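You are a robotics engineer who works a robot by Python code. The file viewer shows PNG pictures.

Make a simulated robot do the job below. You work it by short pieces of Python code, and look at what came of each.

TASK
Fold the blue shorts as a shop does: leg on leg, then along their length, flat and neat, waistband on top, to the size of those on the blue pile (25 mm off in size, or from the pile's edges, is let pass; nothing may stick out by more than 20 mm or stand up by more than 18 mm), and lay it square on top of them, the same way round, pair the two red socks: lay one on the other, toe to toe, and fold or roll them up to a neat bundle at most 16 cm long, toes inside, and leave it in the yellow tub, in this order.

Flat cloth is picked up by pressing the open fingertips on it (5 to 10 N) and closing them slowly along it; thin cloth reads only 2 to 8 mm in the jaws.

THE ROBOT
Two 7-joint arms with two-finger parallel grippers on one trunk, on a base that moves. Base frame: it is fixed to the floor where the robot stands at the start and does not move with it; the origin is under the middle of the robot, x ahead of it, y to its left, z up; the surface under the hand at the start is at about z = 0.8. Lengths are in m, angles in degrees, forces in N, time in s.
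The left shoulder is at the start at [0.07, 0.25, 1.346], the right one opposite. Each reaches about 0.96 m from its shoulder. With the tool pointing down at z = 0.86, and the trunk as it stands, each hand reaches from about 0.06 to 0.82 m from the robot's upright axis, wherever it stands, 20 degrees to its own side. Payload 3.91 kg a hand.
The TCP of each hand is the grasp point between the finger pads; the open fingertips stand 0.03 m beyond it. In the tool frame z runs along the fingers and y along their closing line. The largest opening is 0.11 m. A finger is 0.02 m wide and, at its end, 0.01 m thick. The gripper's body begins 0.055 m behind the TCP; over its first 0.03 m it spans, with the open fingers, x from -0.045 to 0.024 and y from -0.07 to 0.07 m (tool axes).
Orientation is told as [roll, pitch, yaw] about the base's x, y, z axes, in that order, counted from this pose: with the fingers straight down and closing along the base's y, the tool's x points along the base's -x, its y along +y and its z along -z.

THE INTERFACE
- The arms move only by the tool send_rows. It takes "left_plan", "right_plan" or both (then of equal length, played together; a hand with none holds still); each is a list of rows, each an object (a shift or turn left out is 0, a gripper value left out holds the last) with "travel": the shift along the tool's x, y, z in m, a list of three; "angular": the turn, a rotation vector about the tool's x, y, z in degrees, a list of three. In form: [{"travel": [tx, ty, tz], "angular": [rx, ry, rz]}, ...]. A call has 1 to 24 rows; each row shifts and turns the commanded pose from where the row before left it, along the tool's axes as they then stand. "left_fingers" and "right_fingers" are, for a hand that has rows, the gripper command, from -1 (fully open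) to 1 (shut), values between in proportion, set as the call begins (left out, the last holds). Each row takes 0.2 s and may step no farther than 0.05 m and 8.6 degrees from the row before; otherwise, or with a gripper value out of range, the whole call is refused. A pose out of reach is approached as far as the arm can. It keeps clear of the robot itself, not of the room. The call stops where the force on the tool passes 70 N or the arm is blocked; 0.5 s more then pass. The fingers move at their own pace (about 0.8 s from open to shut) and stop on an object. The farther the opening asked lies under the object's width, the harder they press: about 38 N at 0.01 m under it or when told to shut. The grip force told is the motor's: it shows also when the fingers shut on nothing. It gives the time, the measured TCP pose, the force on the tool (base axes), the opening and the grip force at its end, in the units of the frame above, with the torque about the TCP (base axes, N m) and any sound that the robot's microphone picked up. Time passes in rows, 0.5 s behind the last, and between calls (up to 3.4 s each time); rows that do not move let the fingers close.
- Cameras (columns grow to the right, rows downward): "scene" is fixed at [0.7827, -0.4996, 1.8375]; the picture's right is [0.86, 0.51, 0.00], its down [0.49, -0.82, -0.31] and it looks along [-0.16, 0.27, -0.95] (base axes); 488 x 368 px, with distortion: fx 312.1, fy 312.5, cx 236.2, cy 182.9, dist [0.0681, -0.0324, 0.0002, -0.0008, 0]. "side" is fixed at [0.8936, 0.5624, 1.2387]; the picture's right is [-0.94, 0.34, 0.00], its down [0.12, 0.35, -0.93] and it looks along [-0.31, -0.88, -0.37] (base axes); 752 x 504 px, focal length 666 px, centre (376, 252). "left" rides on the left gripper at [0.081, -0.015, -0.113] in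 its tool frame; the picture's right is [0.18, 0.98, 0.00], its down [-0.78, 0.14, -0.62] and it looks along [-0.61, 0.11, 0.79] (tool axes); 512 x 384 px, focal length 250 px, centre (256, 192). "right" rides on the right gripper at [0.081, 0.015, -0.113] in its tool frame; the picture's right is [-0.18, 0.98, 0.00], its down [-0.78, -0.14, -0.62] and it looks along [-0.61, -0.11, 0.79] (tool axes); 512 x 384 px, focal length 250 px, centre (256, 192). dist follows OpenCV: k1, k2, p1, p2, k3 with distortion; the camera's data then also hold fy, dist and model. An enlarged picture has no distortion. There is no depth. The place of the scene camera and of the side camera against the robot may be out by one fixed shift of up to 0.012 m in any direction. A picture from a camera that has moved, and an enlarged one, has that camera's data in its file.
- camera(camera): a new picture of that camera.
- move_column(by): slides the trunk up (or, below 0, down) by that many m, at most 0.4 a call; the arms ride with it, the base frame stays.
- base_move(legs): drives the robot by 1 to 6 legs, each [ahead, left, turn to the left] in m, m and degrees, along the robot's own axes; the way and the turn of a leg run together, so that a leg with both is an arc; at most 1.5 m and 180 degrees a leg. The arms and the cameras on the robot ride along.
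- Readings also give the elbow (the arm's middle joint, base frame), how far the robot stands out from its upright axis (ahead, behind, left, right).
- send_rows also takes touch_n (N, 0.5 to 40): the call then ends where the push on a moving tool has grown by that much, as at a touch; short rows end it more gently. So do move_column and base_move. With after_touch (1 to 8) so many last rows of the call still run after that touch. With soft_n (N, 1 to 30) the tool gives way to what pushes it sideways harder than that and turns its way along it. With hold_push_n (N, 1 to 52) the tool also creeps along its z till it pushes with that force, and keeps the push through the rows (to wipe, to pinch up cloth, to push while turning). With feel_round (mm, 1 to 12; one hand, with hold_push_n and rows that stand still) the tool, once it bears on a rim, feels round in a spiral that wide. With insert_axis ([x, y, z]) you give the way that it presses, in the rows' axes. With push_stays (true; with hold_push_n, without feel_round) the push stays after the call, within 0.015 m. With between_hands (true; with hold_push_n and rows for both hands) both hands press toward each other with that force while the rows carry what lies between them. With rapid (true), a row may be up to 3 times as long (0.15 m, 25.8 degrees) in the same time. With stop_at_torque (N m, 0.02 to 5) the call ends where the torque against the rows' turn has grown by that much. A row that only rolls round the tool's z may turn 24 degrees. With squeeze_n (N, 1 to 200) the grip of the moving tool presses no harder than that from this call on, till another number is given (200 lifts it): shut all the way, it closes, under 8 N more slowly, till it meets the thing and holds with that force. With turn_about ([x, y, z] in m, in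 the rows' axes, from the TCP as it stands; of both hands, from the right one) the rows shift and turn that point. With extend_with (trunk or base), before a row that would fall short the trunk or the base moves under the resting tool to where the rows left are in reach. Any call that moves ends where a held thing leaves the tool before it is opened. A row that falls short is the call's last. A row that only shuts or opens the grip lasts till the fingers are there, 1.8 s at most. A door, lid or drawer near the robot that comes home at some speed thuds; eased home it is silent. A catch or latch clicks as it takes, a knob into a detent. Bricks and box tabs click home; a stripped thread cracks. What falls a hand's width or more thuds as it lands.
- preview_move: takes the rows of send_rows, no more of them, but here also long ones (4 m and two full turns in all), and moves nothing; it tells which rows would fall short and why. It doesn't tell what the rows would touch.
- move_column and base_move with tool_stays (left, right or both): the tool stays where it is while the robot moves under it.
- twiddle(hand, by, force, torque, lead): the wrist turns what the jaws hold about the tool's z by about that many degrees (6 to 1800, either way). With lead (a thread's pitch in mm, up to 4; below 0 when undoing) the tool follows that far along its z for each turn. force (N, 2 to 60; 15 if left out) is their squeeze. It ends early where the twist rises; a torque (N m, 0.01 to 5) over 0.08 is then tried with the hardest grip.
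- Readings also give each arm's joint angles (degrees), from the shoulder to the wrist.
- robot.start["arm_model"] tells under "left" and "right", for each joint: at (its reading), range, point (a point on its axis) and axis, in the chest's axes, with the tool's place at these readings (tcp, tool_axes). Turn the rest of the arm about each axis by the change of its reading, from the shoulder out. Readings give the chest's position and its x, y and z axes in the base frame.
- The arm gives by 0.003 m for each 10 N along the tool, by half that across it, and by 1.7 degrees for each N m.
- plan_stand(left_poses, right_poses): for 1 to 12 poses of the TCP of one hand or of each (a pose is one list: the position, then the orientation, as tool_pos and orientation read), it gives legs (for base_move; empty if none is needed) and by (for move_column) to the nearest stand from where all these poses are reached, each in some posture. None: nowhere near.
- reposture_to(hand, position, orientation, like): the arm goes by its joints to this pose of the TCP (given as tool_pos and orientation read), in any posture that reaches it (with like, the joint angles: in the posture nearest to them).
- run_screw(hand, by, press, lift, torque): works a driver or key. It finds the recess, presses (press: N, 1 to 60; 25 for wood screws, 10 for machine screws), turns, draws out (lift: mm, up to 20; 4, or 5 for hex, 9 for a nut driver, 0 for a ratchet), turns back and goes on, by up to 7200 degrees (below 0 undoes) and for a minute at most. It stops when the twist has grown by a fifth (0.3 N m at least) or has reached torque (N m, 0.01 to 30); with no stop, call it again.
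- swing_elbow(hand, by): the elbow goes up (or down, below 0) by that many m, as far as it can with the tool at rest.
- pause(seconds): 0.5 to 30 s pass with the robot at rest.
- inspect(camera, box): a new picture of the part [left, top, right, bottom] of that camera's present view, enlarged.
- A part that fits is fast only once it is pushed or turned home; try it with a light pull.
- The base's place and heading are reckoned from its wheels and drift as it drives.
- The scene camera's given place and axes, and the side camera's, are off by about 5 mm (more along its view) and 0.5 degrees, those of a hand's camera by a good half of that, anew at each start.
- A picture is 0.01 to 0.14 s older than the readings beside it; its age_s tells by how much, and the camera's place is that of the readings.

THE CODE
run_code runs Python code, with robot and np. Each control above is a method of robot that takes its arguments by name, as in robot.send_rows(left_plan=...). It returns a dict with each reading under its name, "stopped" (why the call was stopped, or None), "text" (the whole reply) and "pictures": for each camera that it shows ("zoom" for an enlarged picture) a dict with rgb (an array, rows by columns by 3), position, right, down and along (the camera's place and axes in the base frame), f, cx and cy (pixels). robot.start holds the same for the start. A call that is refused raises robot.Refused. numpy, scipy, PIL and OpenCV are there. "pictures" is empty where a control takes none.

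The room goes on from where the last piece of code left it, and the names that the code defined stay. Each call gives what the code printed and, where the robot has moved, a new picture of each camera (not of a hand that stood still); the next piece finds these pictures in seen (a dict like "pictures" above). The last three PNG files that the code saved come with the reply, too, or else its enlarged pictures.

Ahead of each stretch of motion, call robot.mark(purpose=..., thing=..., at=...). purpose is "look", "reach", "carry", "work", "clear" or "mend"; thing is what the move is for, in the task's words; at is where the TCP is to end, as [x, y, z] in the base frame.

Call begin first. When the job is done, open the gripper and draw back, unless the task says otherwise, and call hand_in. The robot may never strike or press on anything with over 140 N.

Request:
begin()

```text
The code runs in /workdir/runs/start0.
time: 0.0
left_tool_pos: [0.4985, -0.005, 1.0713]
left_orientation: [0.2, 0.5, -0.1]
left_contact_force: [0.0, 0.0, 0.0]
left_ft_torque: [0.0, 0.0, 0.0]
left_grip_width: 0.11
left_gripper_force: 0.0
left_joint angles: [76.9, 19.3, -87.6, 104.6, -102.2, 91.3, -95.1]
left_elbow: [0.4441, 0.3629, 1.26]
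right_tool_pos: [0.4231, -0.3943, 1.123]
right_orientation: [-0.1, 0.5, 0.1]
right_contact_force: [0.0, 0.0, 0.0]
right_ft_torque: [0.0, 0.0, 0.0]
right_grip_width: 0.11
right_gripper_force: 0.0
right_joint angles: [29.0, 73.3, -26.9, 127.2, -99.8, 101.5, -136.0]
right_elbow: [0.145, -0.631, 1.2468]
trunk travel left (down, up): [-0.781, 0.159]
robot x, y, heading: [-0.0018, -0.0005, -0.0]
stands out: [0.55, 0.29, 0.42, 0.72]
chest position: [0.0045, -0.002, 1.3461]
chest axes: [[1.0, 0.0, -0.0033], [0.0, 1.0, 0.0015], [0.0033, -0.0015, 1.0]]
at 0 s; pictures: scene, right, left, side
```

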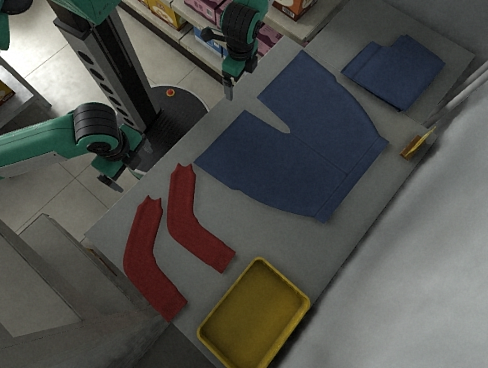

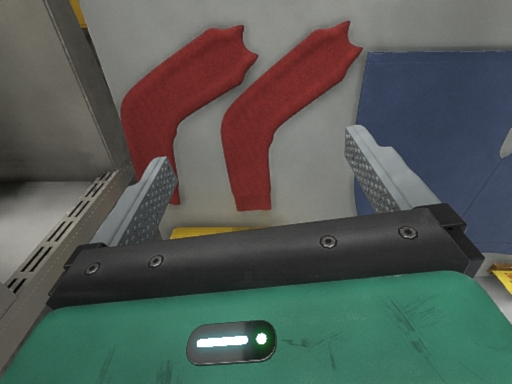

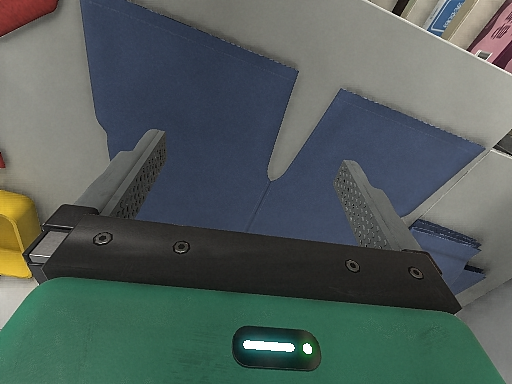

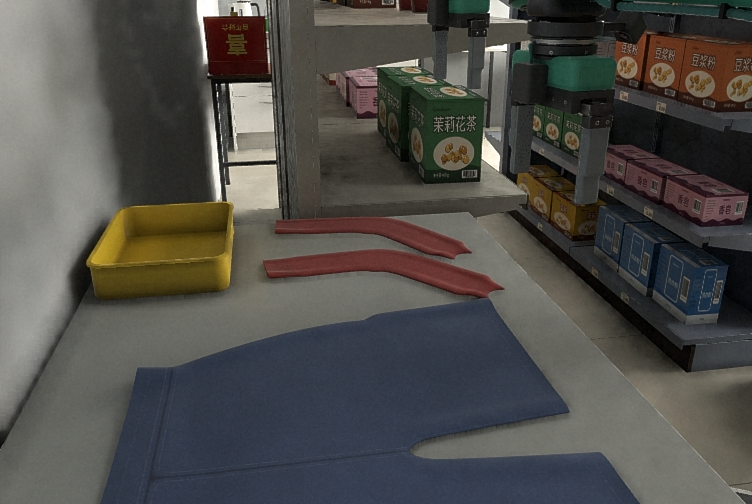

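```python
import numpy as np, cv2
from PIL import Image
print(robot.start.keys())
for k,v in robot.start['pictures'].items():
    print(k,{a:(b if a!='rgb' else b.shape) for a,b in v.items()})
print(robot.start['arm_model'])
r=robot.inspect(camera='scene',box=[320,10,480,170])
print(r['text'])
z=r['pictures']['zoom']; print({a:(b if a!='rgb' else b.shape) for a,b in z.items()})
zp=z
r=robot.inspect(camera='scene',box=[180,30,410,240]); zs=r['pictures']['zoom']
r=robot.inspect(camera='scene',box=[100,150,330,368]); zk=r['pictures']['zoom']
```

```text
dict_keys(['stopped', 'text', 'time', 'left_tool_pos', 'left_orientation', 'left_contact_force', 'left_ft_torque', 'left_grip_width', 'left_gripper_force', 'left_joint angles', 'left_elbow', 'right_tool_pos', 'right_orientation', 'right_contact_force', 'right_ft_torque', 'right_grip_width', 'right_gripper_force', 'right_joint angles', 'right_elbow', 'trunk travel left (down, up)', 'robot x, y, heading', 'stands out', 'chest position', 'chest axes', 'pictures', 'arm_model'])
scene {'position': array([ 0.7827, -0.4996,  1.8375]), 'right': array([0.8594, 0.5113, 0.    ]), 'down': array([ 0.4855, -0.8161, -0.3137]), 'along': array([-0.1604,  0.2696, -0.9495]), 'f': 312.1, 'cx': 236.2, 'cy': 182.9, 'fy': 312.5, 'dist': array([ 0.0681, -0.0324,  0.0002, -0.0008,  0.    ]), 'model': 'radial', 'age_s': 0.052, 'rgb': (368, 488, 3)}
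right {'position': array([ 0.3431, -0.3801,  1.2352]), 'right': array([ 0.1771,  0.9842, -0.0029]), 'down': array([ 0.7816, -0.1389,  0.6082]), 'along': array([ 0.5982, -0.1099, -0.7938]), 'f': 250.3, 'cx': 256.0, 'cy': 192.0, 'age_s': 0.034, 'rgb': (384, 512, 3)}
left {'position': array([ 0.4179, -0.0199,  1.1841]), 'right': array([-0.1753,  0.9844,  0.0066]), 'down': array([0.7819, 0.1352, 0.6085]), 'along': array([ 0.5983,  0.1118, -0.7935]), 'f': 250.3, 'cx': 256.0, 'cy': 192.0, 'age_s': 0.037, 'rgb': (384, 512, 3)}
side {'position': array([0.8936, 0.5624, 1.2387]), 'right': array([-0.9418,  0.3362,  0.    ]), 'down': array([ 0.1242,  0.348 , -0.9292]), 'along': array([-0.3124, -0.8752, -0.3695]), 'f': 666.3, 'cx': 376.0, 'cy': 252.0, 'age_s': 0.082, 'rgb': (504, 752, 3)}
{'left': {'at': [76.89, 19.26, -87.65, 104.65, -102.2, 91.34, -95.1], 'range': [[-66.0, 170.0], [-23.0, 147.0], [-147.0, 147.0], [2.0, 144.0], [-164.0, 164.0], [-115.0, 115.0], [-172.0, 172.0]], 'point': [[0.0655, 0.1764, 0.0003], [0.0655, 0.252, 0.0002], [0.1759, 0.2915, -0.0252], [0.4402, 0.3649, -0.0851], [0.4699, 0.2486, -0.0867], [0.4918, -0.002, -0.0811], [0.4917, -0.002, -0.1361]], 'axis': [[0.0, -1.0, 0.0015], [0.2236, 0.0014, 0.9747], [-0.9202, -0.3295, 0.2116], [-0.2102, -0.0402, -0.9768], [-0.087, 0.996, -0.0223], [0.9962, 0.0869, -0.0017], [0.0018, -0.001, 1.0]], 'slides': [False, False, False, False, False, False, False], 'tcp': [0.4915, -0.0018, -0.2711], 'tool_axes': [[-1.0, 0.002, 0.0018], [0.002, 1.0, 0.001], [-0.0018, 0.001, -1.0]]}, 'right': {'at': [28.99, 73.35, -26.93, 127.17, -99.8, 101.5, -136.03], 'range': [[-66.0, 170.0], [-23.0, 147.0], [-147.0, 147.0], [2.0, 144.0], [-164.0, 164.0], [-115.0, 115.0], [-172.0, 172.0]], 'point': [[0.0655, -0.1724, 0.0008], [0.0655, -0.248, 0.0009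], [0.0823, -0.3631, -0.0289], [0.1412, -0.6288, -0.0975], [0.2388, -0.5617, -0.0777], [0.416, -0.39, -0.0288], [0.4159, -0.3903, -0.0838]], 'axis': [[0.0, -1.0, 0.0015], [-0.8731, -0.0007, -0.4875], [0.1397, -0.9584, -0.2488], [-0.021, -0.2541, 0.967], [0.7044, 0.6826, 0.1946], [-0.6955, 0.7185, -0.0024], [-0.0018, -0.0051, -1.0]], 'slides': [False, False, False, False, False, False, False], 'tcp': [0.4157, -0.3909, -0.2188], 'tool_axes': [[-1.0, -0.0017, 0.0018], [-0.0017, 1.0, -0.0051], [-0.0018, -0.0051, -1.0]]}}
2.38 times; it has an f, cx and cy of its own
{'position': array([ 0.7827, -0.4996,  1.8375]), 'right': array([0.8594, 0.5113, 0.    ]), 'down': array([ 0.4855, -0.8161, -0.3137]), 'along': array([-0.1604,  0.2696, -0.9495]), 'f': 741.5, 'cx': -98.4, 'cy': 402.2, 'age_s': 0.052, 'rgb': (372, 488, 3)}
at 0 s; pictures: 002_zoom.png, 003_zoom.png, 004_zoom.png
```

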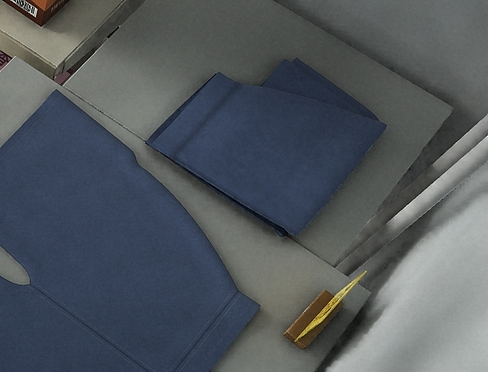

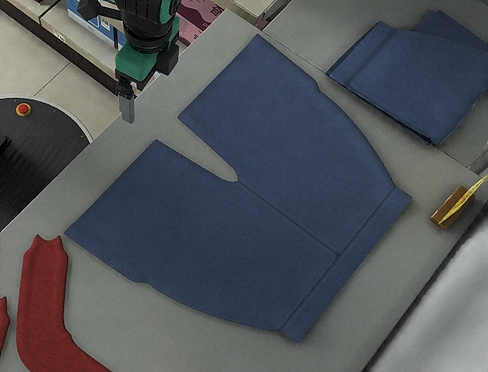

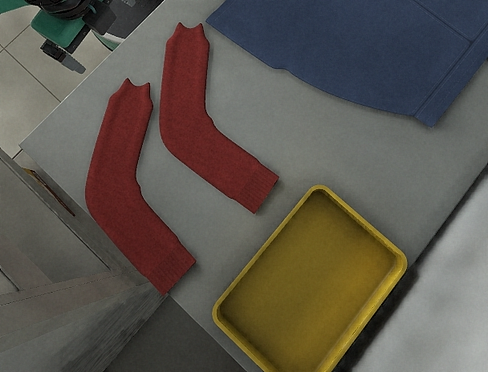

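```python
import os
def proj(c,P):
    P=np.asarray(P,float); d=P-c['position']
    x=d@c['right']; y=d@c['down']; z=d@c['along']
    x=x/z;y=y/z
    if 'dist' in c and c.get('dist') is not None:
        k1,k2,p1,p2,k3=c['dist']; r2=x*x+y*y
        g=1+k1*r2+k2*r2**2+k3*r2**3
        x,y=x*g+2*p1*x*y+p2*(r2+2*x*x), y*g+p1*(r2+2*y*y)+2*p2*x*y
    return np.stack([c['f']*x+c['cx'],c.get('fy',c['f'])*y+c['cy']],-1)
def ray(c,u,v):
    x=(u-c['cx'])/c['f']; y=(v-c['cy'])/c.get('fy',c['f'])
    if 'dist' in c and c.get('dist') is not None:
        K=np.array([[c['f'],0,c['cx']],[0,c['fy'],c['cy']],[0,0,1.]])
        x,y=cv2.undistortPoints(np.array([[[u,v]]],float),K,np.array(c['dist'],float))[0,0]
    d=x*c['right']+y*c['down']+c['along']; return d/np.linalg.norm(d)
def onz(c,u,v,z=0.8):
    d=ray(c,u,v); return c['position']+d*(z-c['position'][2])/d[2]
def tri(*obs):
    A=np.zeros((3,3));b=np.zeros(3)
    for c,u,v in obs:
        d=ray(c,u,v);M=np.eye(3)-np.outer(d,d);A+=M;b+=M@c['position']
    p=np.linalg.solve(A,b)
    return p,[float(np.linalg.norm(np.cross(p-c['position'],ray(c,u,v)))) for c,u,v in obs]
def ortho(c,x0,x1,y0,y1,z=0.8,res=0.001,grid=0.05,gain=1.5,name=None):
    # picture: up = +x, left = +y
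    xs=np.arange(x1,x0,-res); ys=np.arange(y1,y0,-res)
    X,Y=np.meshgrid(xs,ys,indexing='ij')
    P=np.stack([X,Y,np.full_like(X,z)],-1)
    uv=proj(c,P).astype(np.float32)
    im=cv2.remap(np.ascontiguousarray(c['rgb']),uv[...,0]-0.5,uv[...,1]-0.5,cv2.INTER_CUBIC)
    im[((P-c['position'])@c['along'])<0.01]=0
    im=np.clip(im.astype(float)*gain,0,255).astype(np.uint8)
    if grid:
        ov=im.copy()
        for gx in np.arange(np.ceil(x0/grid)*grid,x1,grid):
            r=int(round((x1-gx)/res)); cv2.line(ov,(0,r),(im.shape[1],r),(255,255,255),1)
        for gy in np.arange(np.ceil(y0/grid)*grid,y1,grid):
            q=int(round((y1-gy)/res)); cv2.line(ov,(q,0),(q,im.shape[0]),(255,255,255),1)
        im=cv2.addWeighted(ov,0.25,im,0.75,0)
        for gx in np.arange(np.ceil(x0/grid)*grid,x1,grid):
            r=int(round((x1-gx)/res)); cv2.putText(im,'%.2f'%gx,(0,r-2),0,0.38,(255,255,0),1)
        for gy in np.arange(np.ceil(y0/grid)*grid,y1,grid):
            q=int(round((y1-gy)/res)); cv2.putText(im,'%.2f'%gy,(q+2,10),0,0.38,(0,255,255),1)
    if name: Image.fromarray(im).save(name)
    return im
S0=robot.start['pictures']
ortho(S0['scene'],0.25,1.15,-0.75,0.75,res=0.00125,name='o_scene.png')
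r=robot.inspect(camera='scene',box=[335,30,455,120]); zp=r['pictures']['zoom']
Image.fromarray(np.clip(cv2.resize(zp['rgb'],None,fx=2,fy=2,interpolation=cv2.INTER_CUBIC)*1.8,0,255).astype(np.uint8)).save('zp.png')
r=robot.inspect(camera='left',box=[390,190,512,310]); zl=r['pictures']['zoom']
Image.fromarray(np.clip(cv2.resize(zl['rgb'],None,fx=2,fy=2,interpolation=cv2.INTER_CUBIC)*1.5,0,255).astype(np.uint8)).save('zl.png')
```

```text
at 0 s; pictures: o_scene.png, zp.png, zl.png
```

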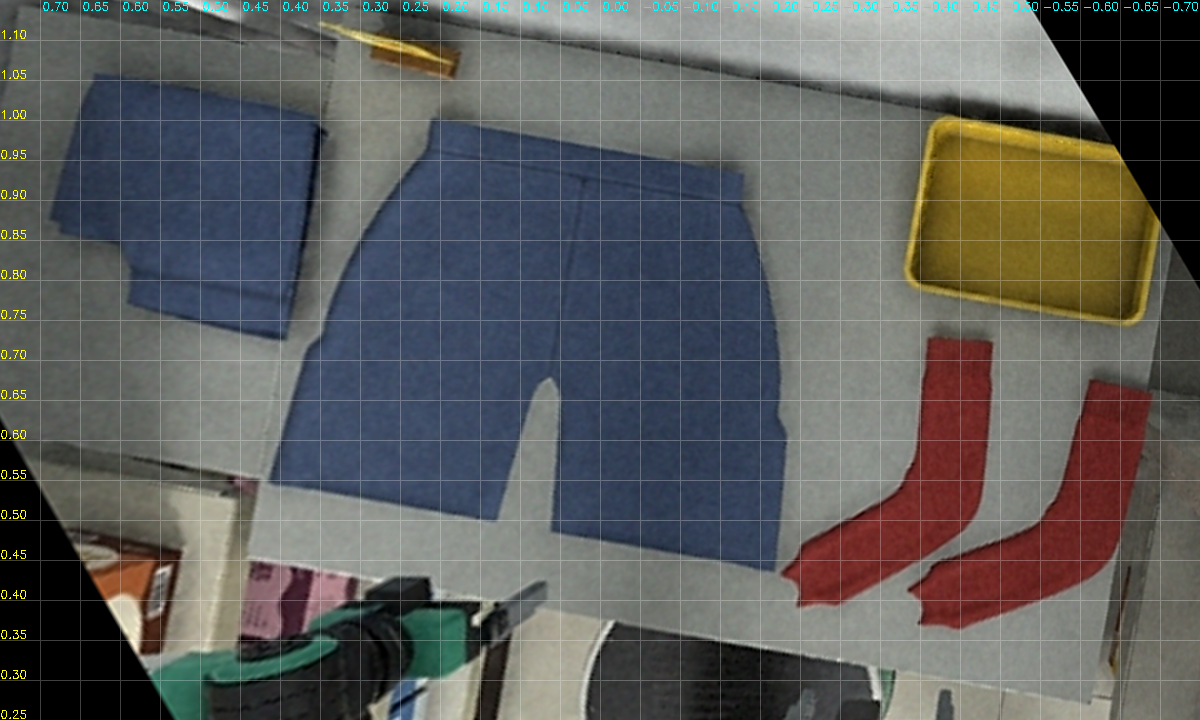

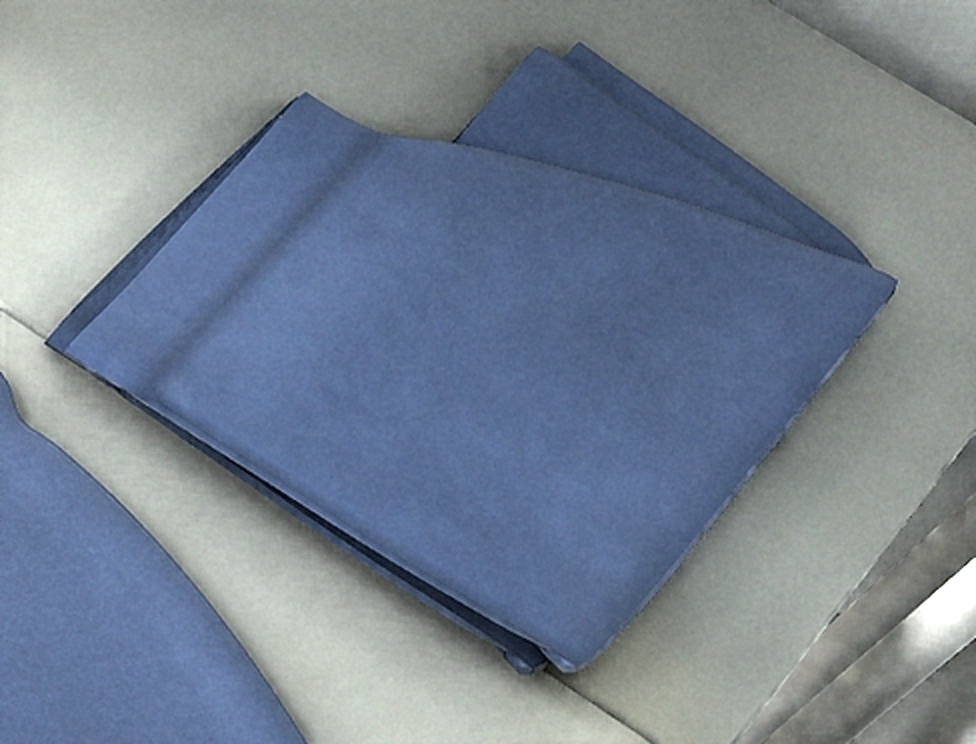

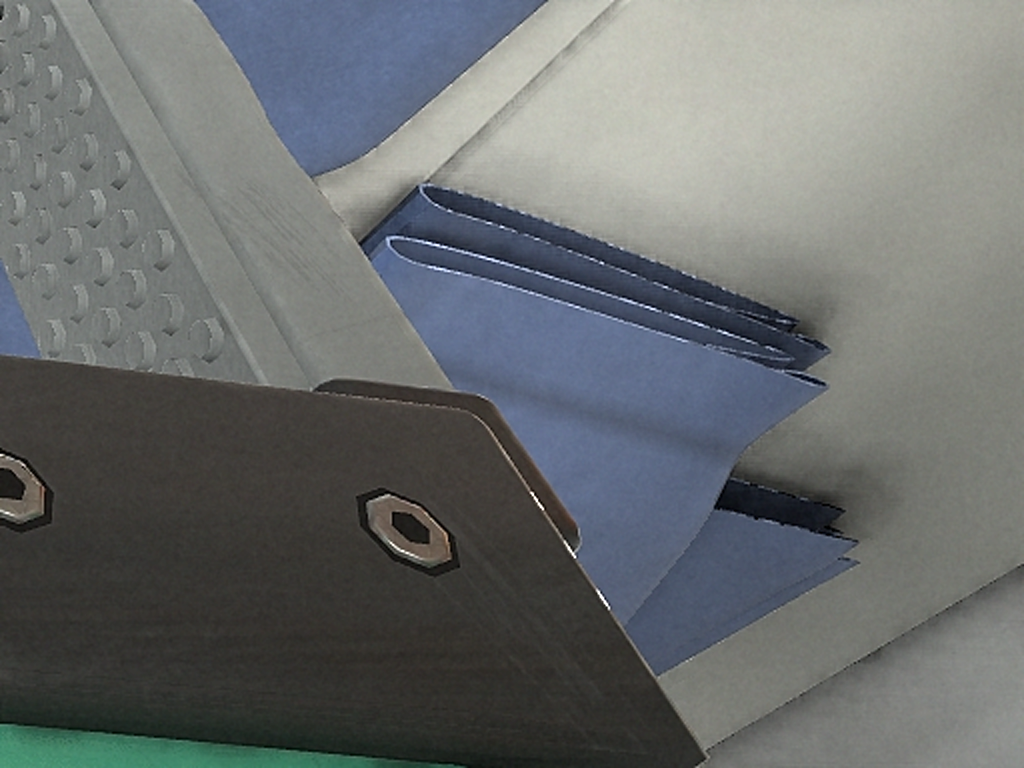

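```python
def big(c,name,s=2,gain=1.6):
    Image.fromarray(np.clip(cv2.resize(c['rgb'],None,fx=s,fy=s,interpolation=cv2.INTER_CUBIC)*gain,0,255).astype(np.uint8)).save(name)
def zoom(cam,box,name=None,s=2,gain=1.6):
    z=robot.inspect(camera=cam,box=box)['pictures']['zoom']
    if name: big(z,name,s,gain)
    return z
za=zoom('scene',[60,0,330,200],'za.png')
big(S0['scene'],'sc.png',2.5)
zb=zoom('left',[340,0,512,170],'zb.png',gain=1.3)
```

```text
at 0 s; pictures: za.png, sc.png, zb.png
```

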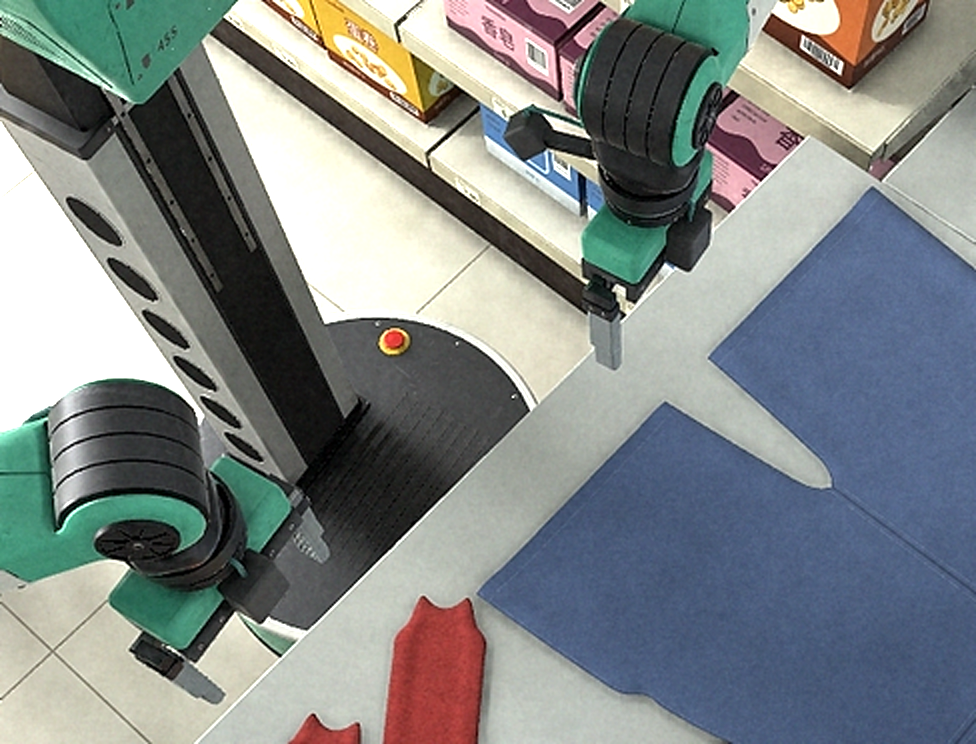

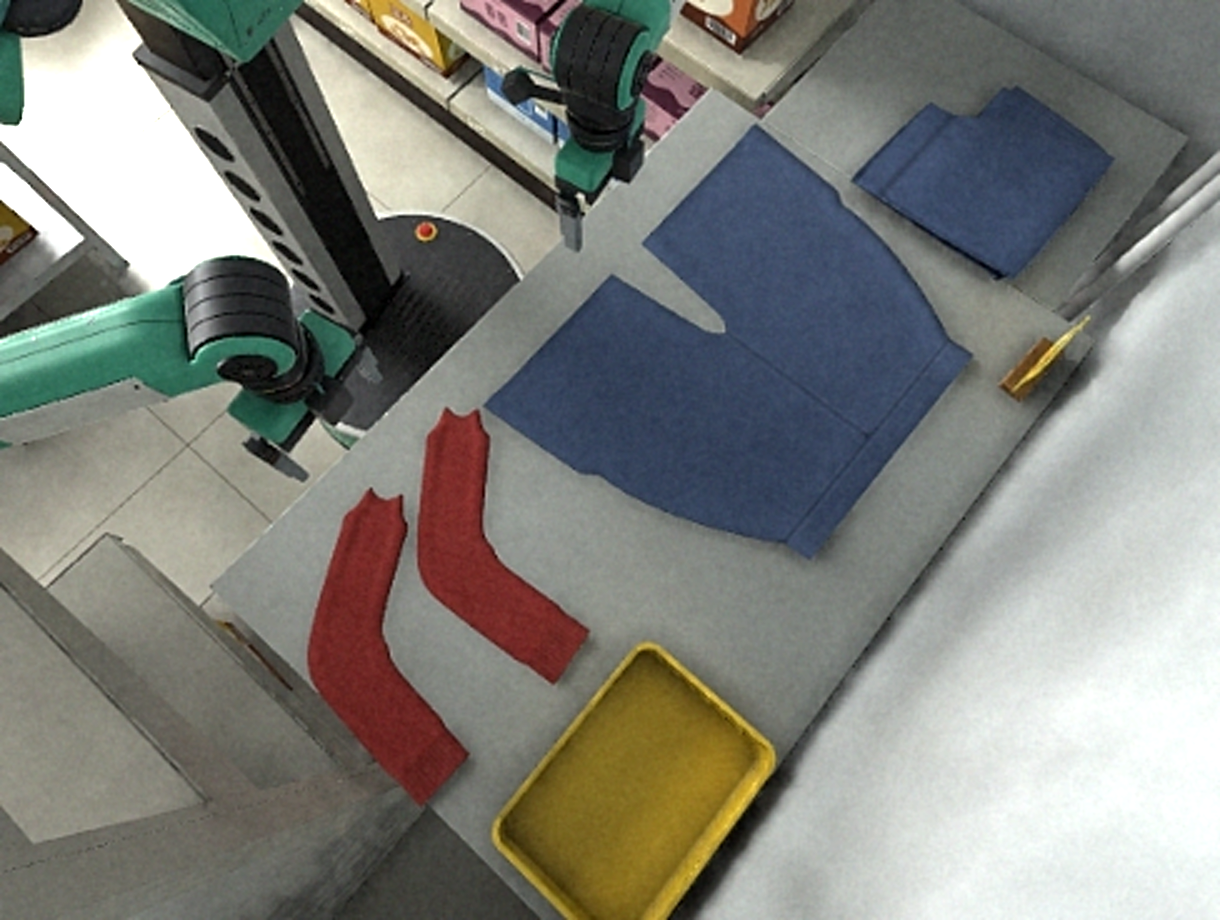

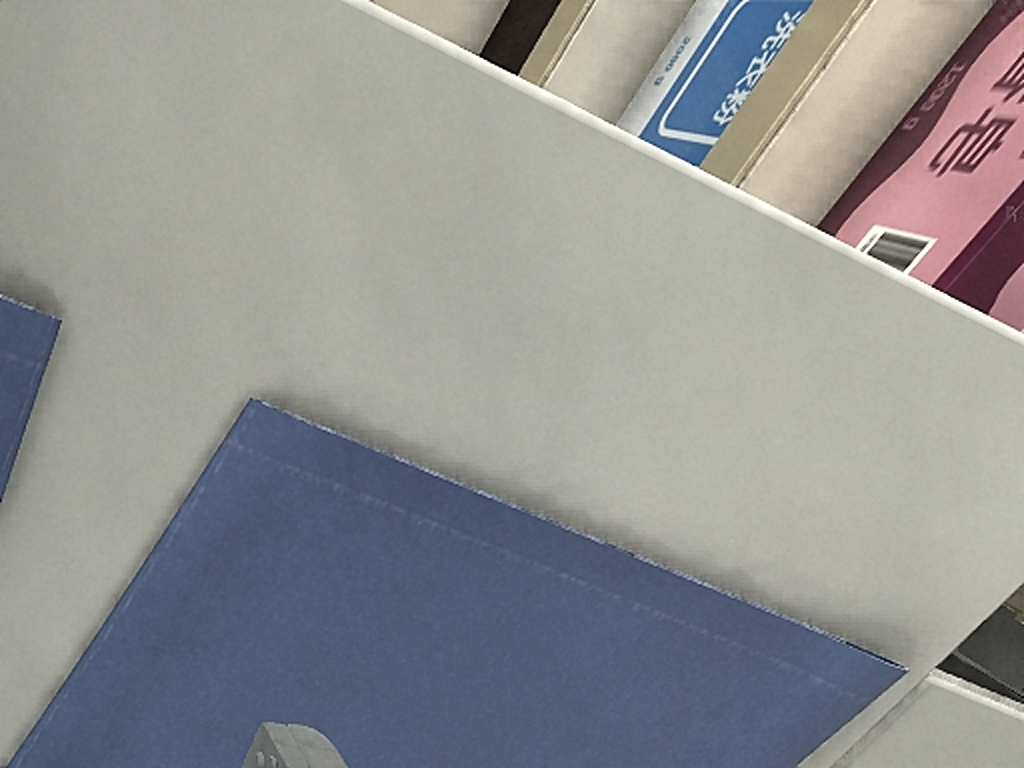

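```python
def h(c,u,v,s=2): return (c,u/s,v/s)
sc,sd,L0,R0=S0['scene'],S0['side'],S0['left'],S0['right']
np.set_printoptions(precision=4,suppress=True)
print('hem left outer',tri(h(za,873,186),h(zb,908,668)))
print('hem left inner',tri(h(za,708,357),h(zb,251,398),(sd,600,453)))
print('hem right inner',tri(h(za,665,402),h(zb,61,319),(sd,570,412)))
print('hem right outer',tri(h(za,477,595),(sd,490,298),(R0,367,52)))
print('waist right',tri(h(sc,811,558,2.5),(sd,137,368)))
print('pile waist left top',tri(h(zp,305,93),h(zl,828,384)))
print('pile waist right top',tri(h(zp,68,352),h(zl,388,240)))
print('pile waist right low',tri(h(zp,46,343),h(zl,420,187)))
print('pile hem top',tri(h(zp,540,47),h(zl,858,541)))
print('pile hem 2',tri(h(zp,580,42),h(zl,860,562)))
for p in [(235,70),(580,310)]: print('shelf floor',onz(za,p[0]/2,p[1]/2,0))
for z in (0.7,0.75,0.8,0.85,0.9): print('shelf corner',z,onz(za,870/2,160/2,z),onz(za,760/2,85/2,z))
for z in (0.2,0.25,0.3): print('base rim',z,onz(za,400/2,318/2,z),onz(za,530/2,400/2,z),onz(za,260/2,630/2,z),'col',onz(za,365/2,400/2,z),onz(za,305/2,480/2,z))
print('table corner',onz(za,812/2,137/2,0.8),onz(sc,212/2.5,586/2.5,0.8),onz(sd,470,213,0.8))
zc=zoom('side',[200,0,600,300],'zc.png',s=1.5,gain=1.4)
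zd=zoom('scene',[0,190,200,368],'zd.png',gain=2)
ze=zoom('right',[0,0,256,256],'ze.png',gain=1.3)
```

```text
hem left outer (array([0.5472, 0.4151, 0.7967]), [0.0032674553728075694, 0.003267455372807677])
hem left inner (array([0.4981, 0.1245, 0.8053]), [0.0037121970749918348, 0.0036013791584259937, 0.0009819573809346617])
hem right inner (array([0.4862, 0.0564, 0.8059]), [0.0028092754725082126, 0.0029561823474913555, 0.0009864877802809625])
hem right outer (array([ 0.4354, -0.2232,  0.8075]), [0.005394341219439927, 0.0028414710809865785, 0.004681662386477855])
waist right (array([ 0.9308, -0.1811,  0.8163]), [0.00018477917301034944, 0.00018477917301024989])
pile waist left top (array([0.7725, 0.5708, 0.8162]), [0.002857764340517715, 0.002857764340517422])
pile waist right top (array([0.7361, 0.3796, 0.8124]), [0.003209783816509754, 0.003209783816509671])
pile waist right low (array([0.7243, 0.3926, 0.7968]), [0.0030082910178113775, 0.0030082910178114153])
pile hem top (array([0.86  , 0.6589, 0.812 ]), [0.0031992001270857114, 0.0031992001270856356])
pile hem 2 (array([0.8758, 0.675 , 0.8093]), [0.003101806099183339, 0.0031018060991833815])
shelf floor [-0.8886  0.7149  0.    ]
shelf floor [0.0197 0.5843 0.    ]
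shelf corner 0.7 [0.5029 0.5376 0.7   ] [0.3307 0.5709 0.7   ]
shelf corner 0.75 [0.5152 0.492  0.75  ] [0.3506 0.5239 0.75  ]
shelf corner 0.8 [0.5275 0.4465 0.8   ] [0.3705 0.4768 0.8   ]
shelf corner 0.85 [0.5398 0.4009 0.85  ] [0.3903 0.4297 0.85  ]
shelf corner 0.9 [0.5521 0.3553 0.9   ] [0.4102 0.3827 0.9   ]
base rim 0.2 [-0.1484  0.2986  0.2   ] [0.1231 0.2774 0.2   ] [-0.016  -0.2713  0.2   ] col [-0.1086  0.1395  0.2   ] [-0.1071 -0.0291  0.2   ]
base rim 0.25 [-0.1199  0.2742  0.25  ] [0.1433 0.2536 0.25  ] [ 0.0083 -0.2783  0.25  ] col [-0.0813  0.12    0.25  ] [-0.0799 -0.0434  0.25  ]
base rim 0.3 [-0.0915  0.2498  0.3   ] [0.1634 0.2299 0.3   ] [ 0.0327 -0.2853  0.3   ] col [-0.0541  0.1005  0.3   ] [-0.0527 -0.0578  0.3   ]
table corner [0.4567 0.4416 0.8   ] [ 0.2726 -0.6103  0.8   ] [ 0.2636 -0.6184  0.8   ]
at 0 s; pictures: zc.png, zd.png, ze.png
```

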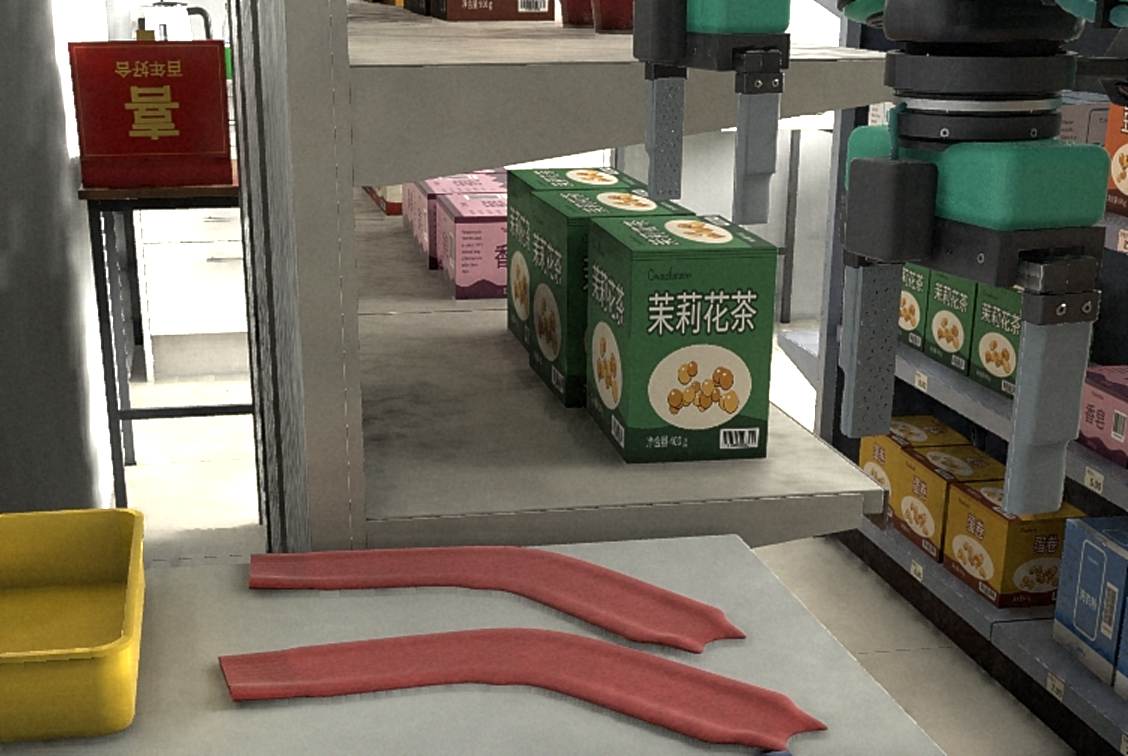

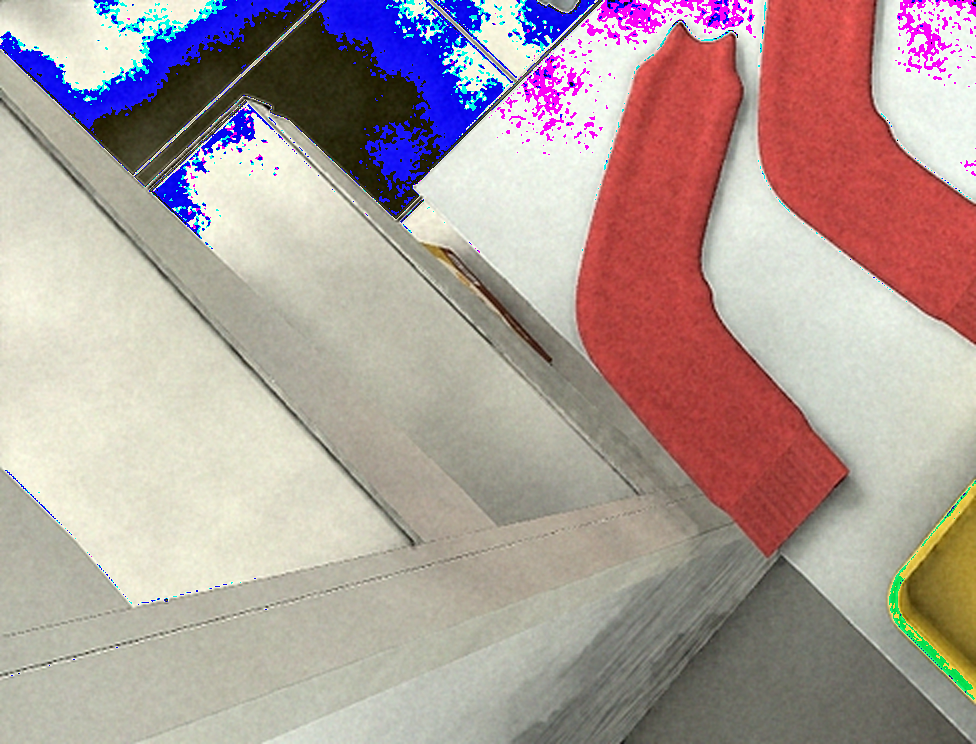

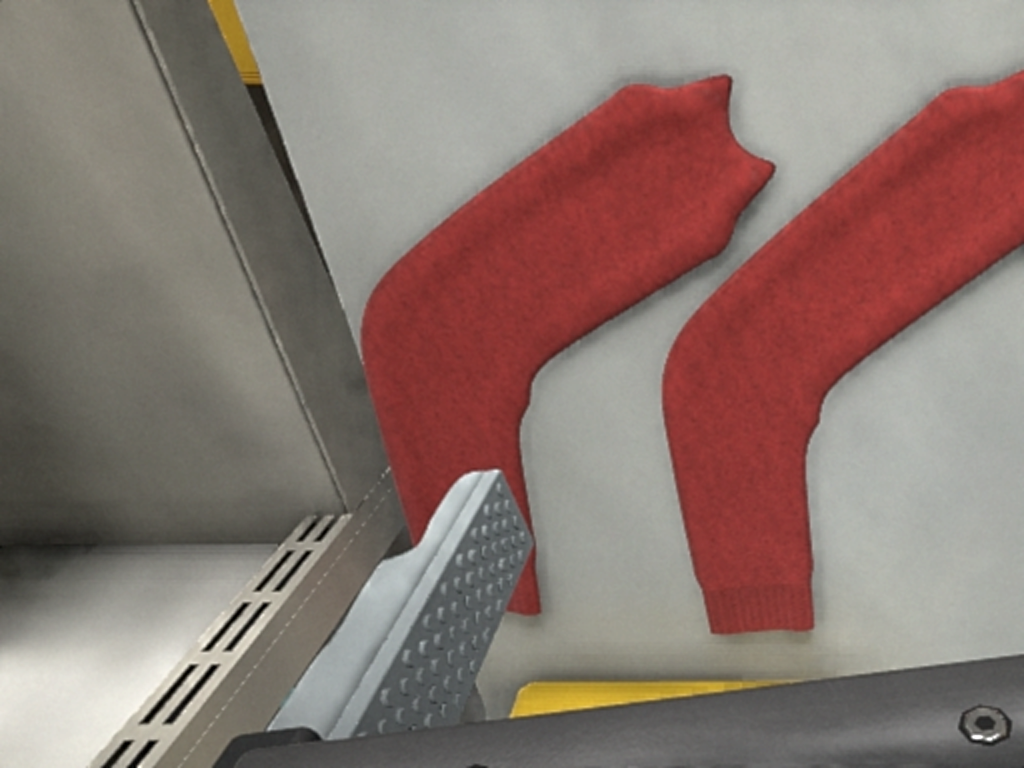

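```python
def big(c,name,s=2,gain=1.6):
    Image.fromarray(np.clip(cv2.resize(c['rgb'],None,fx=s,fy=s,interpolation=cv2.INTER_CUBIC).astype(float)*gain,0,255).astype(np.uint8)).save(name)
TH=np.radians(-9.8)
RT=np.array([[np.cos(TH),-np.sin(TH),0],[np.sin(TH),np.cos(TH),0],[0,0,1]])
def B(p): return np.asarray(p,float)@RT.T   # table -> base
def T(p): return np.asarray(p,float)@RT     # base -> table
def camT(c):
    d=dict(c)
    for k in('position','right','down','along'): d[k]=T(c[k])
    return d
print('right shelf low corner',T(tri(h(zc,885,492,1.5),h(zd,270,108))[0]),tri(h(zc,885,492,1.5),h(zd,270,108))[1])
print('right shelf low back',T(tri(h(zc,367,520,1.5),h(zd,640,495))[0]),tri(h(zc,367,520,1.5),h(zd,640,495))[1])
print('right shelf up back',T(tri(h(zc,350,66,1.5),h(zd,415,545))[0]),tri(h(zc,350,66,1.5),h(zd,415,545))[1])
for z in (0.7,0.75,0.8,0.85): print('left shelf corner',z,T(onz(za,870/2,150/2,z)),T(onz(za,760/2,75/2,z)))
for p in [(235,70),(580,310)]: print('shelf floor',T(onz(za,p[0]/2,p[1]/2,0)))
for z in (1.0,1.1,1.2,1.4): print(z,proj(sc,B([0.44,0.56,z])))
print('side cam in scene',proj(sc,sd['position']),T(sd['position']))
zf=zoom('scene',[220,0,380,70],'zf.png',gain=1.3)
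ortho(camT(sc),0.3,1.15,-0.65,0.95,z=0.803,res=0.00125,name='o_scene.png');
```

```text
right shelf low corner [ 0.2409 -0.5837  0.823 ] [0.008011162465295428, 0.008011162465295514]
right shelf low back [ 0.6709 -0.593   0.8226] [0.000903339944647665, 0.000903339944647434]
right shelf up back [ 0.6723 -0.5947  1.1717] [0.0013253501351458842, 0.0013253501351458352]
left shelf corner 0.7 [0.3949 0.6276 0.7   ] [0.2187 0.6314 0.7   ]
left shelf corner 0.75 [0.4152 0.5842 0.75  ] [0.2468 0.5879 0.75  ]
left shelf corner 0.8 [0.4355 0.5408 0.8   ] [0.2748 0.5443 0.8   ]
left shelf corner 0.85 [0.4557 0.4975 0.85  ] [0.3028 0.5008 0.85  ]
shelf floor [-0.9973  0.5532  0.    ]
shelf floor [-0.08    0.5792  0.    ]
1.0 [317.7186  -8.1673]
1.1 [325.8004 -37.1775]
1.2 [335.5707 -72.3588]
1.4 [ 361.767  -168.0235]
side cam in scene [481.9976 -58.294 ] [0.7848 0.7063 1.2387]
at 0 s; pictures: zf.png, o_scene.png
```

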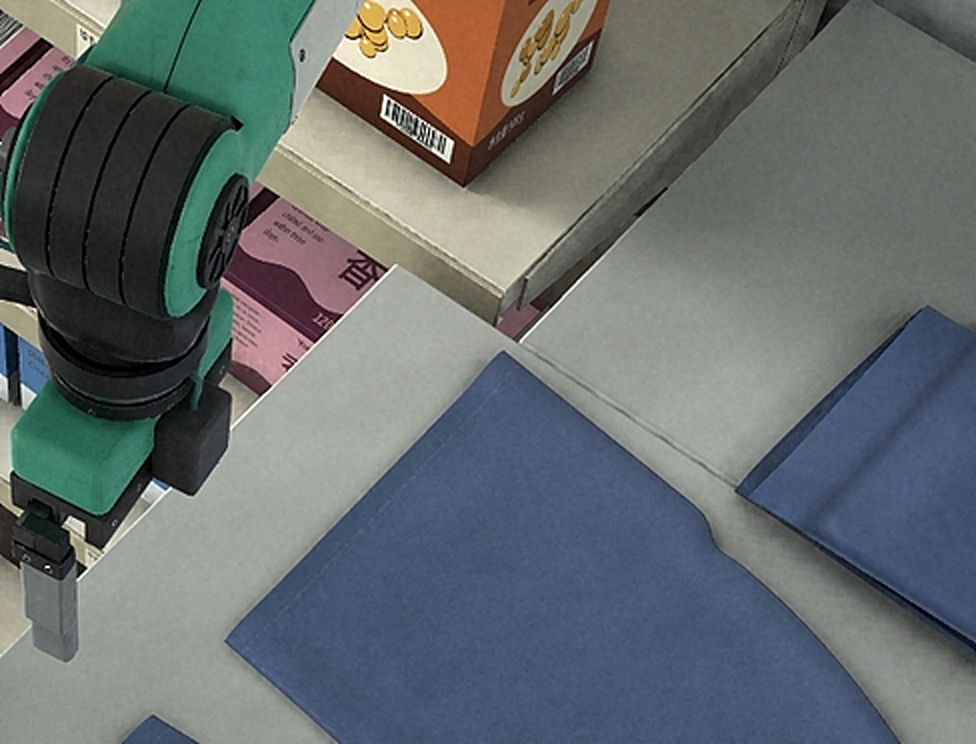

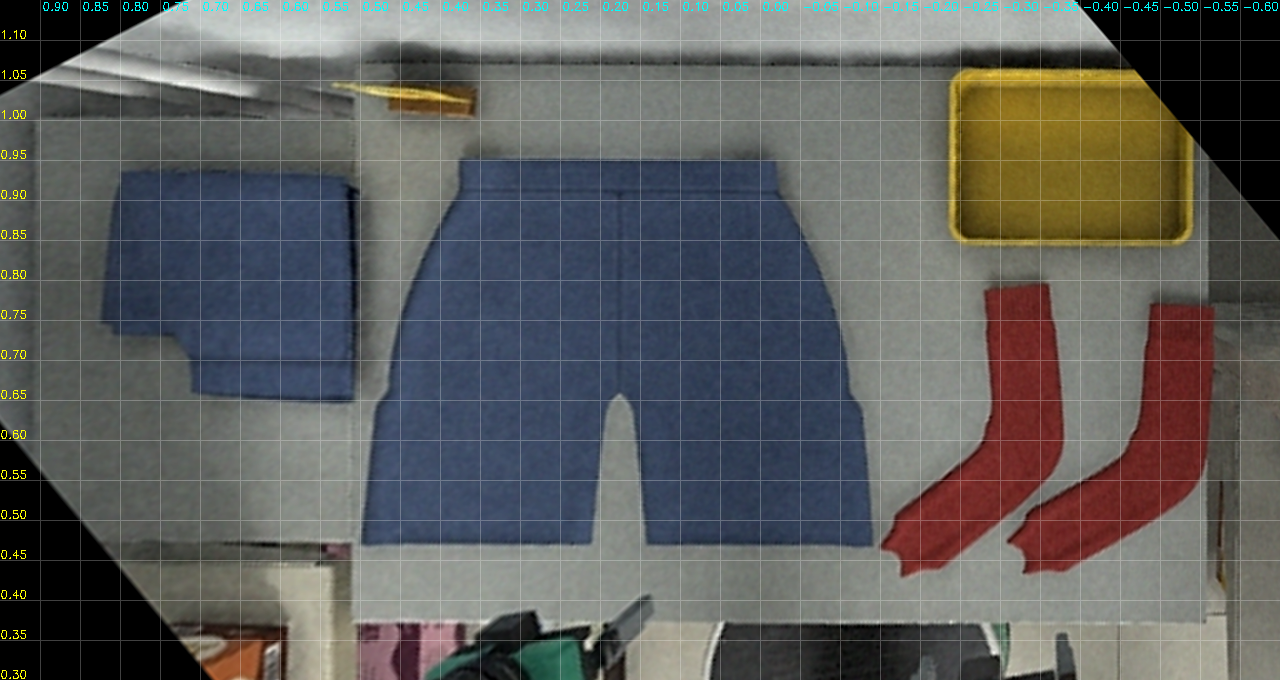

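```python
from scipy.spatial.transform import Rotation as Rot
AM=robot.start['arm_model']
def rodr(a,t):
    K=np.array([[0,-a[2],a[1]],[a[2],0,-a[0]],[-a[1],a[0],0]]); return np.eye(3)+np.sin(t)*K+(1-np.cos(t))*K@K
class Arm:
    def __init__(s,n):
        m=AM[n]; s.n=n; s.q0=np.radians(m['at']); s.P=np.array(m['point']); s.A=np.array(m['axis']); s.A/=np.linalg.norm(s.A,axis=1)[:,None]
        s.tcp=np.array(m['tcp']); s.R0=Rot.from_matrix(np.array(m['tool_axes']).T).as_matrix(); s.lim=np.radians(m['range'])
    def fk(s,q):
        R=np.eye(3);t=np.zeros(3);P=[];A=[]
        for i in range(7):
            p=R@s.P[i]+t;a=R@s.A[i];P.append(p);A.append(a)
            Ri=rodr(a,q[i]-s.q0[i]); R=Ri@R; t=Ri@(t-p)+p
        return R@s.tcp+t,R@s.R0,np.array(P),np.array(A)
    def ik(s,p,Rm,q,it=40,elbow=None):
        q=q.copy()
        for k in range(it):
            x,Rc,P,A=s.fk(q)
            e=np.r_[p-x,0.3*Rot.from_matrix(Rm@Rc.T).as_rotvec()]
            J=np.r_[np.cross(A,x-P).T,0.3*A.T]
            if np.linalg.norm(e)<2e-4 and elbow is None: break
            Ji=J.T@np.linalg.inv(J@J.T+1e-4*np.eye(6)); dq=Ji@e
            if elbow is not None:
                Je=np.zeros((3,7)); Je[:,:3]=np.cross(A[:3],P[3]-P[:3]).T
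                dq+=(np.eye(7)-Ji@J)@(Je.T@(elbow-P[3]))*4
            m=np.abs(dq).max()
            if m>0.3: dq*=0.3/m
            q=np.clip(q+dq,s.lim[:,0]+0.02,s.lim[:,1]-0.02)
        x,Rc,P,A=s.fk(q)
        return q,np.linalg.norm(np.r_[p-x,0.3*Rot.from_matrix(Rm@Rc.T).as_rotvec()])
ARM={n:Arm(n) for n in('left','right')}
D0=np.diag([-1.,1,-1])
def Rz(d): return rodr(np.array([0,0,1.]),np.radians(d))
def Rx(d): return rodr(np.array([1.,0,0]),np.radians(d))
def Ry(d): return rodr(np.array([0,1.,0]),np.radians(d))
def ori2R(o): return Rot.from_euler('xyz',o,degrees=True).as_matrix()@D0
def R2ori(R): return Rot.from_matrix(R@D0.T).as_euler('xyz',degrees=True)
def toolT(yaw=0,left=0,fwd=0):
    # table frame; the hand leans toward +v by 'left', toward +u by 'fwd'
    return Rx(-left)@Ry(fwd)@Rz(yaw)@D0
def segd(a,b,c,d):
    t=np.linspace(0,1,9)[:,None];X=a+t*(b-a);Y=c+t*(d-c)
    return np.sqrt(((X[:,None]-Y[None])**2).sum(-1)).min()
def boxd(X,lo,hi): return np.linalg.norm(np.maximum(0,np.maximum(np.array(lo)-X,X-np.array(hi))),axis=-1).min()
def caps(n,q,st):
    x,Rc,P,A=ARM[n].fk(q); Rs=Rz(st[2]); o=np.array([st[0],st[1],st[3]])
    w=lambda p:Rs@p+o
    cam=x+Rc@np.array([0.081,-0.015 if n=='left' else 0.015,-0.113])
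    return [(w(P[1]),w(P[3]),0.06),(w(P[3]),w(P[5]),0.055),(w(P[5]),w(x-0.09*Rc[:,2]),0.05),(w(x-0.075*Rc[:,2]-0.045*Rc[:,1]),w(x-0.075*Rc[:,2]+0.045*Rc[:,1]),0.035),(w(cam),w(cam),0.03)]
OBS={'Lshelf':([-1,0.53,0],[0.45,1.0,2]),'Rshelf':([0.23,-1.5,0],[0.78,-0.58,2]),'wall':([1.07,-2,0],[2,2,2]),'table':([0.372,-0.56,0.7],[1.07,0.9,0.8])}
def clear(cs):
    t=np.linspace(0,1,9)[:,None]
    return {k:min(boxd(a+t*(b-a),*v)-r for a,b,r in cs) for k,v in OBS.items()}
def armarm(c1,c2): return min(segd(a,b,c,d)-r-s for a,b,r in c1 for c,d,s in c2)
def inchest(st,p,Rm):
    Rs=Rz(st[2]); return Rs.T@(np.array(p)-np.array([st[0],st[1],st[3]])),Rs.T@Rm
QN={'left':np.radians([30,50,-40,100,-90,80,-100.]),'right':ARM['right'].q0}
for n in ARM:
    x,Rc,P,A=ARM[n].fk(np.zeros(7)); print(n,x,P,Rc,sep='\n')
print(ori2R(robot.start['left_orientation']))
```

```text
left
[ 0.0687  0.2506 -0.9598]
[[ 0.0655  0.1764  0.0003]
 [ 0.0655  0.252   0.0002]
 [ 0.0659  0.2518 -0.1198]
 [ 0.0868  0.2513 -0.3998]
 [ 0.0673  0.2512 -0.5182]
 [ 0.0681  0.2508 -0.7698]
 [ 0.0682  0.2507 -0.8248]]
[[-1.     -0.0001  0.0033]
 [-0.0001  1.     -0.0014]
 [-0.0033 -0.0014 -1.    ]]
right
[ 0.0688 -0.2492 -0.9591]
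[[ 0.0655 -0.1724  0.0008]
 [ 0.0655 -0.248   0.0009]
 [ 0.0659 -0.2482 -0.1192]
 [ 0.0869 -0.2486 -0.3991]
 [ 0.0672 -0.2488 -0.5175]
 [ 0.0681 -0.2491 -0.7691]
 [ 0.0683 -0.2492 -0.8241]]
[[-1.     -0.      0.0033]
 [-0.      1.     -0.0013]
 [-0.0033 -0.0013 -1.    ]]
[[-1.      0.0018 -0.0087]
 [ 0.0017  1.      0.0035]
 [ 0.0087  0.0035 -1.    ]]
at 0 s; pictures: none, as the robot has not moved
```

```python
import warnings; warnings.filterwarnings('ignore')
for n in ARM: print(np.round(ARM[n].fk(np.zeros(7))[3],2).tolist())
def aik(n,p,Rm,psi):
    # psi: 0 = elbow down, 90 = outward, 180 = up ; returns list of joint solutions
    sg=1 if n=='left' else -1
    S=np.array([0.0655,0.252 if sg>0 else -0.248,0.0005]); W=p-0.19*Rm[:,2]; d=W-S; L=np.linalg.norm(d)
    a=np.hypot(.4,.02);b=np.hypot(.37,.02)
    c=(L*L-a*a-b*b)/(2*a*b)
    if abs(c)>=1: return []
    q4=np.arccos(c)+np.arctan2(.02,.4)+np.arctan2(.02,.37)
    R4=rodr(np.array([0,-1.,0]),q4); E0=np.array([.02,0,-.4]); W0=E0+R4@np.array([-.02,0,-.37])
    def fr(w,e):
        w=w/np.linalg.norm(w); e=e-w*(e@w); e/=np.linalg.norm(e); return np.stack([w,e,np.cross(w,e)],1)
    w=d/L; dn=np.array([0,0,-1.]); dn=dn-w*(dn@w); dn/=np.linalg.norm(dn); out=sg*np.cross(w,dn)
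    e=np.cos(np.radians(psi))*dn+np.sin(np.radians(psi))*out
    Rs=fr(w,e)@fr(W0,E0).T
    y,x,z=Rot.from_matrix(Rs).as_euler('YXZ')
    sols=[]
    for (y,x,z) in((y,x,z),(y+np.pi,np.pi-x,z+np.pi)):
        q1,q2,q3=-y,sg*x,sg*z
        Rw=(Rs@R4).T@Rm@D0.T
        A6=A6S[n]
        a1,b1,c1=Rot.from_matrix(Rw).as_euler('ZXZ' if abs(A6[0])>.5 else 'ZYZ')
        s6=np.sign(A6[0]+A6[1])
        for (a2,b2,c2) in((a1,b1,c1),(a1+np.pi,-b1,c1+np.pi)):
            q=np.array([q1,q2,q3,q4,sg*a2,s6*b2,sg*c2]); q=(q+np.pi)%(2*np.pi)-np.pi
            if np.all(q>ARM[n].lim[:,0]+.03) and np.all(q<ARM[n].lim[:,1]-.03): sols.append(q)
    return sols
A6S={n:np.round(ARM[n].fk(np.zeros(7))[3][5]) for n in ARM}
for n in ARM:
    x,Rc,P,A=ARM[n].fk(ARM[n].q0)
    for psi in (60,80,90,100,120):
        for q in aik(n,x,Rc,psi): print(n,psi,np.round(np.degrees(q)),ARM[n].fk(q)[0]-x,ARM[n].fk(q)[2][3])
```

```text
[[0.0, -1.0, 0.0], [1.0, -0.0, 0.0], [-0.0, 0.0, 1.0], [0.0, -1.0, 0.0], [-0.0, 0.0, 1.0], [0.0, -1.0, 0.0], [-0.0, 0.0, 1.0]]
[[0.0, -1.0, 0.0], [-1.0, 0.0, -0.0], [0.0, -0.0, -1.0], [-0.0, -1.0, 0.0], [0.0, -0.0, -1.0], [0.0, -1.0, 0.0], [0.0, -0.0, -1.0]]
left 60 [  60.   16.  -68.  105.   64. -108.   79.] [ 0.0009 -0.0003  0.0015] [ 0.4078  0.3422 -0.1873]
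left 60 [  60.   16.  -68.  105. -116.  108. -101.] [ 0.0009 -0.0004  0.0015] [ 0.4078  0.3422 -0.1873]
left 80 [ 76.  19. -86. 105.  77. -93.  85.] [ 0.0009 -0.0004  0.0015] [ 0.4385  0.3642 -0.0933]
left 80 [  76.   19.  -86.  105. -103.   93.  -95.] [ 0.0009 -0.0004  0.0015] [ 0.4385  0.3642 -0.0933]
left 90 [ 84.  19. -95. 105.  82. -85.  86.] [ 0.0009 -0.0004  0.0015] [ 0.4476  0.3639 -0.0432]
left 90 [ 84.  19. -95. 105. -98.  85. -94.] [ 0.0009 -0.0004  0.0015] [ 0.4476  0.3639 -0.0432]
left 100 [  92.   18. -104.  105.   88.  -77.   87.] [ 0.0009 -0.0004  0.0015] [0.4522 0.356  0.0068]
left 100 [  92.   18. -104.  105.  -92.   77.  -93.] [ 0.0009 -0.0004  0.0015] [0.4522 0.356  0.0068]
left 120 [ 106.   12. -121.  105.  100.  -60.   85.] [ 0.0009 -0.0004  0.0015] [0.4475 0.3184 0.1007]
left 120 [ 106.   12. -121.  105.  -80.   60.  -95.] [ 0.0009 -0.0004  0.0015] [0.4475 0.3184 0.1007]
right 80 [ 37.  76. -36. 127.  82. -98.  45.] [ 0.0007 -0.0003  0.0018] [ 0.1414 -0.6342 -0.0732]
right 80 [  37.   76.  -36.  127.  -98.   98. -135.] [ 0.0007 -0.0003  0.0017] [ 0.1414 -0.6342 -0.0732]
right 90 [ 75.  81. -79. 127.  86. -89.  46.] [ 0.0007 -0.0003  0.0019] [ 0.1434 -0.6405 -0.0153]
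right 90 [  75.   81.  -79.  127.  -94.   89. -134.] [ 0.0007 -0.0003  0.0018] [ 0.1434 -0.6405 -0.0153]
right 100 [ 124.   79. -133.  127.   90.  -79.   46.] [ 0.0006 -0.0003  0.0018] [ 0.1492 -0.6374  0.0427]
right 100 [ 124.   79. -133.  127.  -90.   79. -134.] [ 0.0007 -0.0003  0.0017] [ 0.1492 -0.6374  0.0427]
right 100 [-56. 101.  47. 127.  90. -79.  46.] [ 0.0007 -0.0003  0.0018] [ 0.1493 -0.6374  0.0426]
right 100 [ -56.  101.   47.  127.  -90.   79. -134.] [ 0.0008 -0.0004  0.0017] [ 0.1493 -0.6374  0.0426]
right 120 [-29. 117.  12. 127.  98. -61.  45.] [ 0.0008 -0.0002  0.0018] [ 0.1717 -0.6036  0.1515]
right 120 [ -29.  117.   12.  127.  -82.   61. -135.] [ 0.0008 -0.0003  0.0017] [ 0.1717 -0.6036  0.1515]
at 0 s; pictures: none, as the robot has not moved
```

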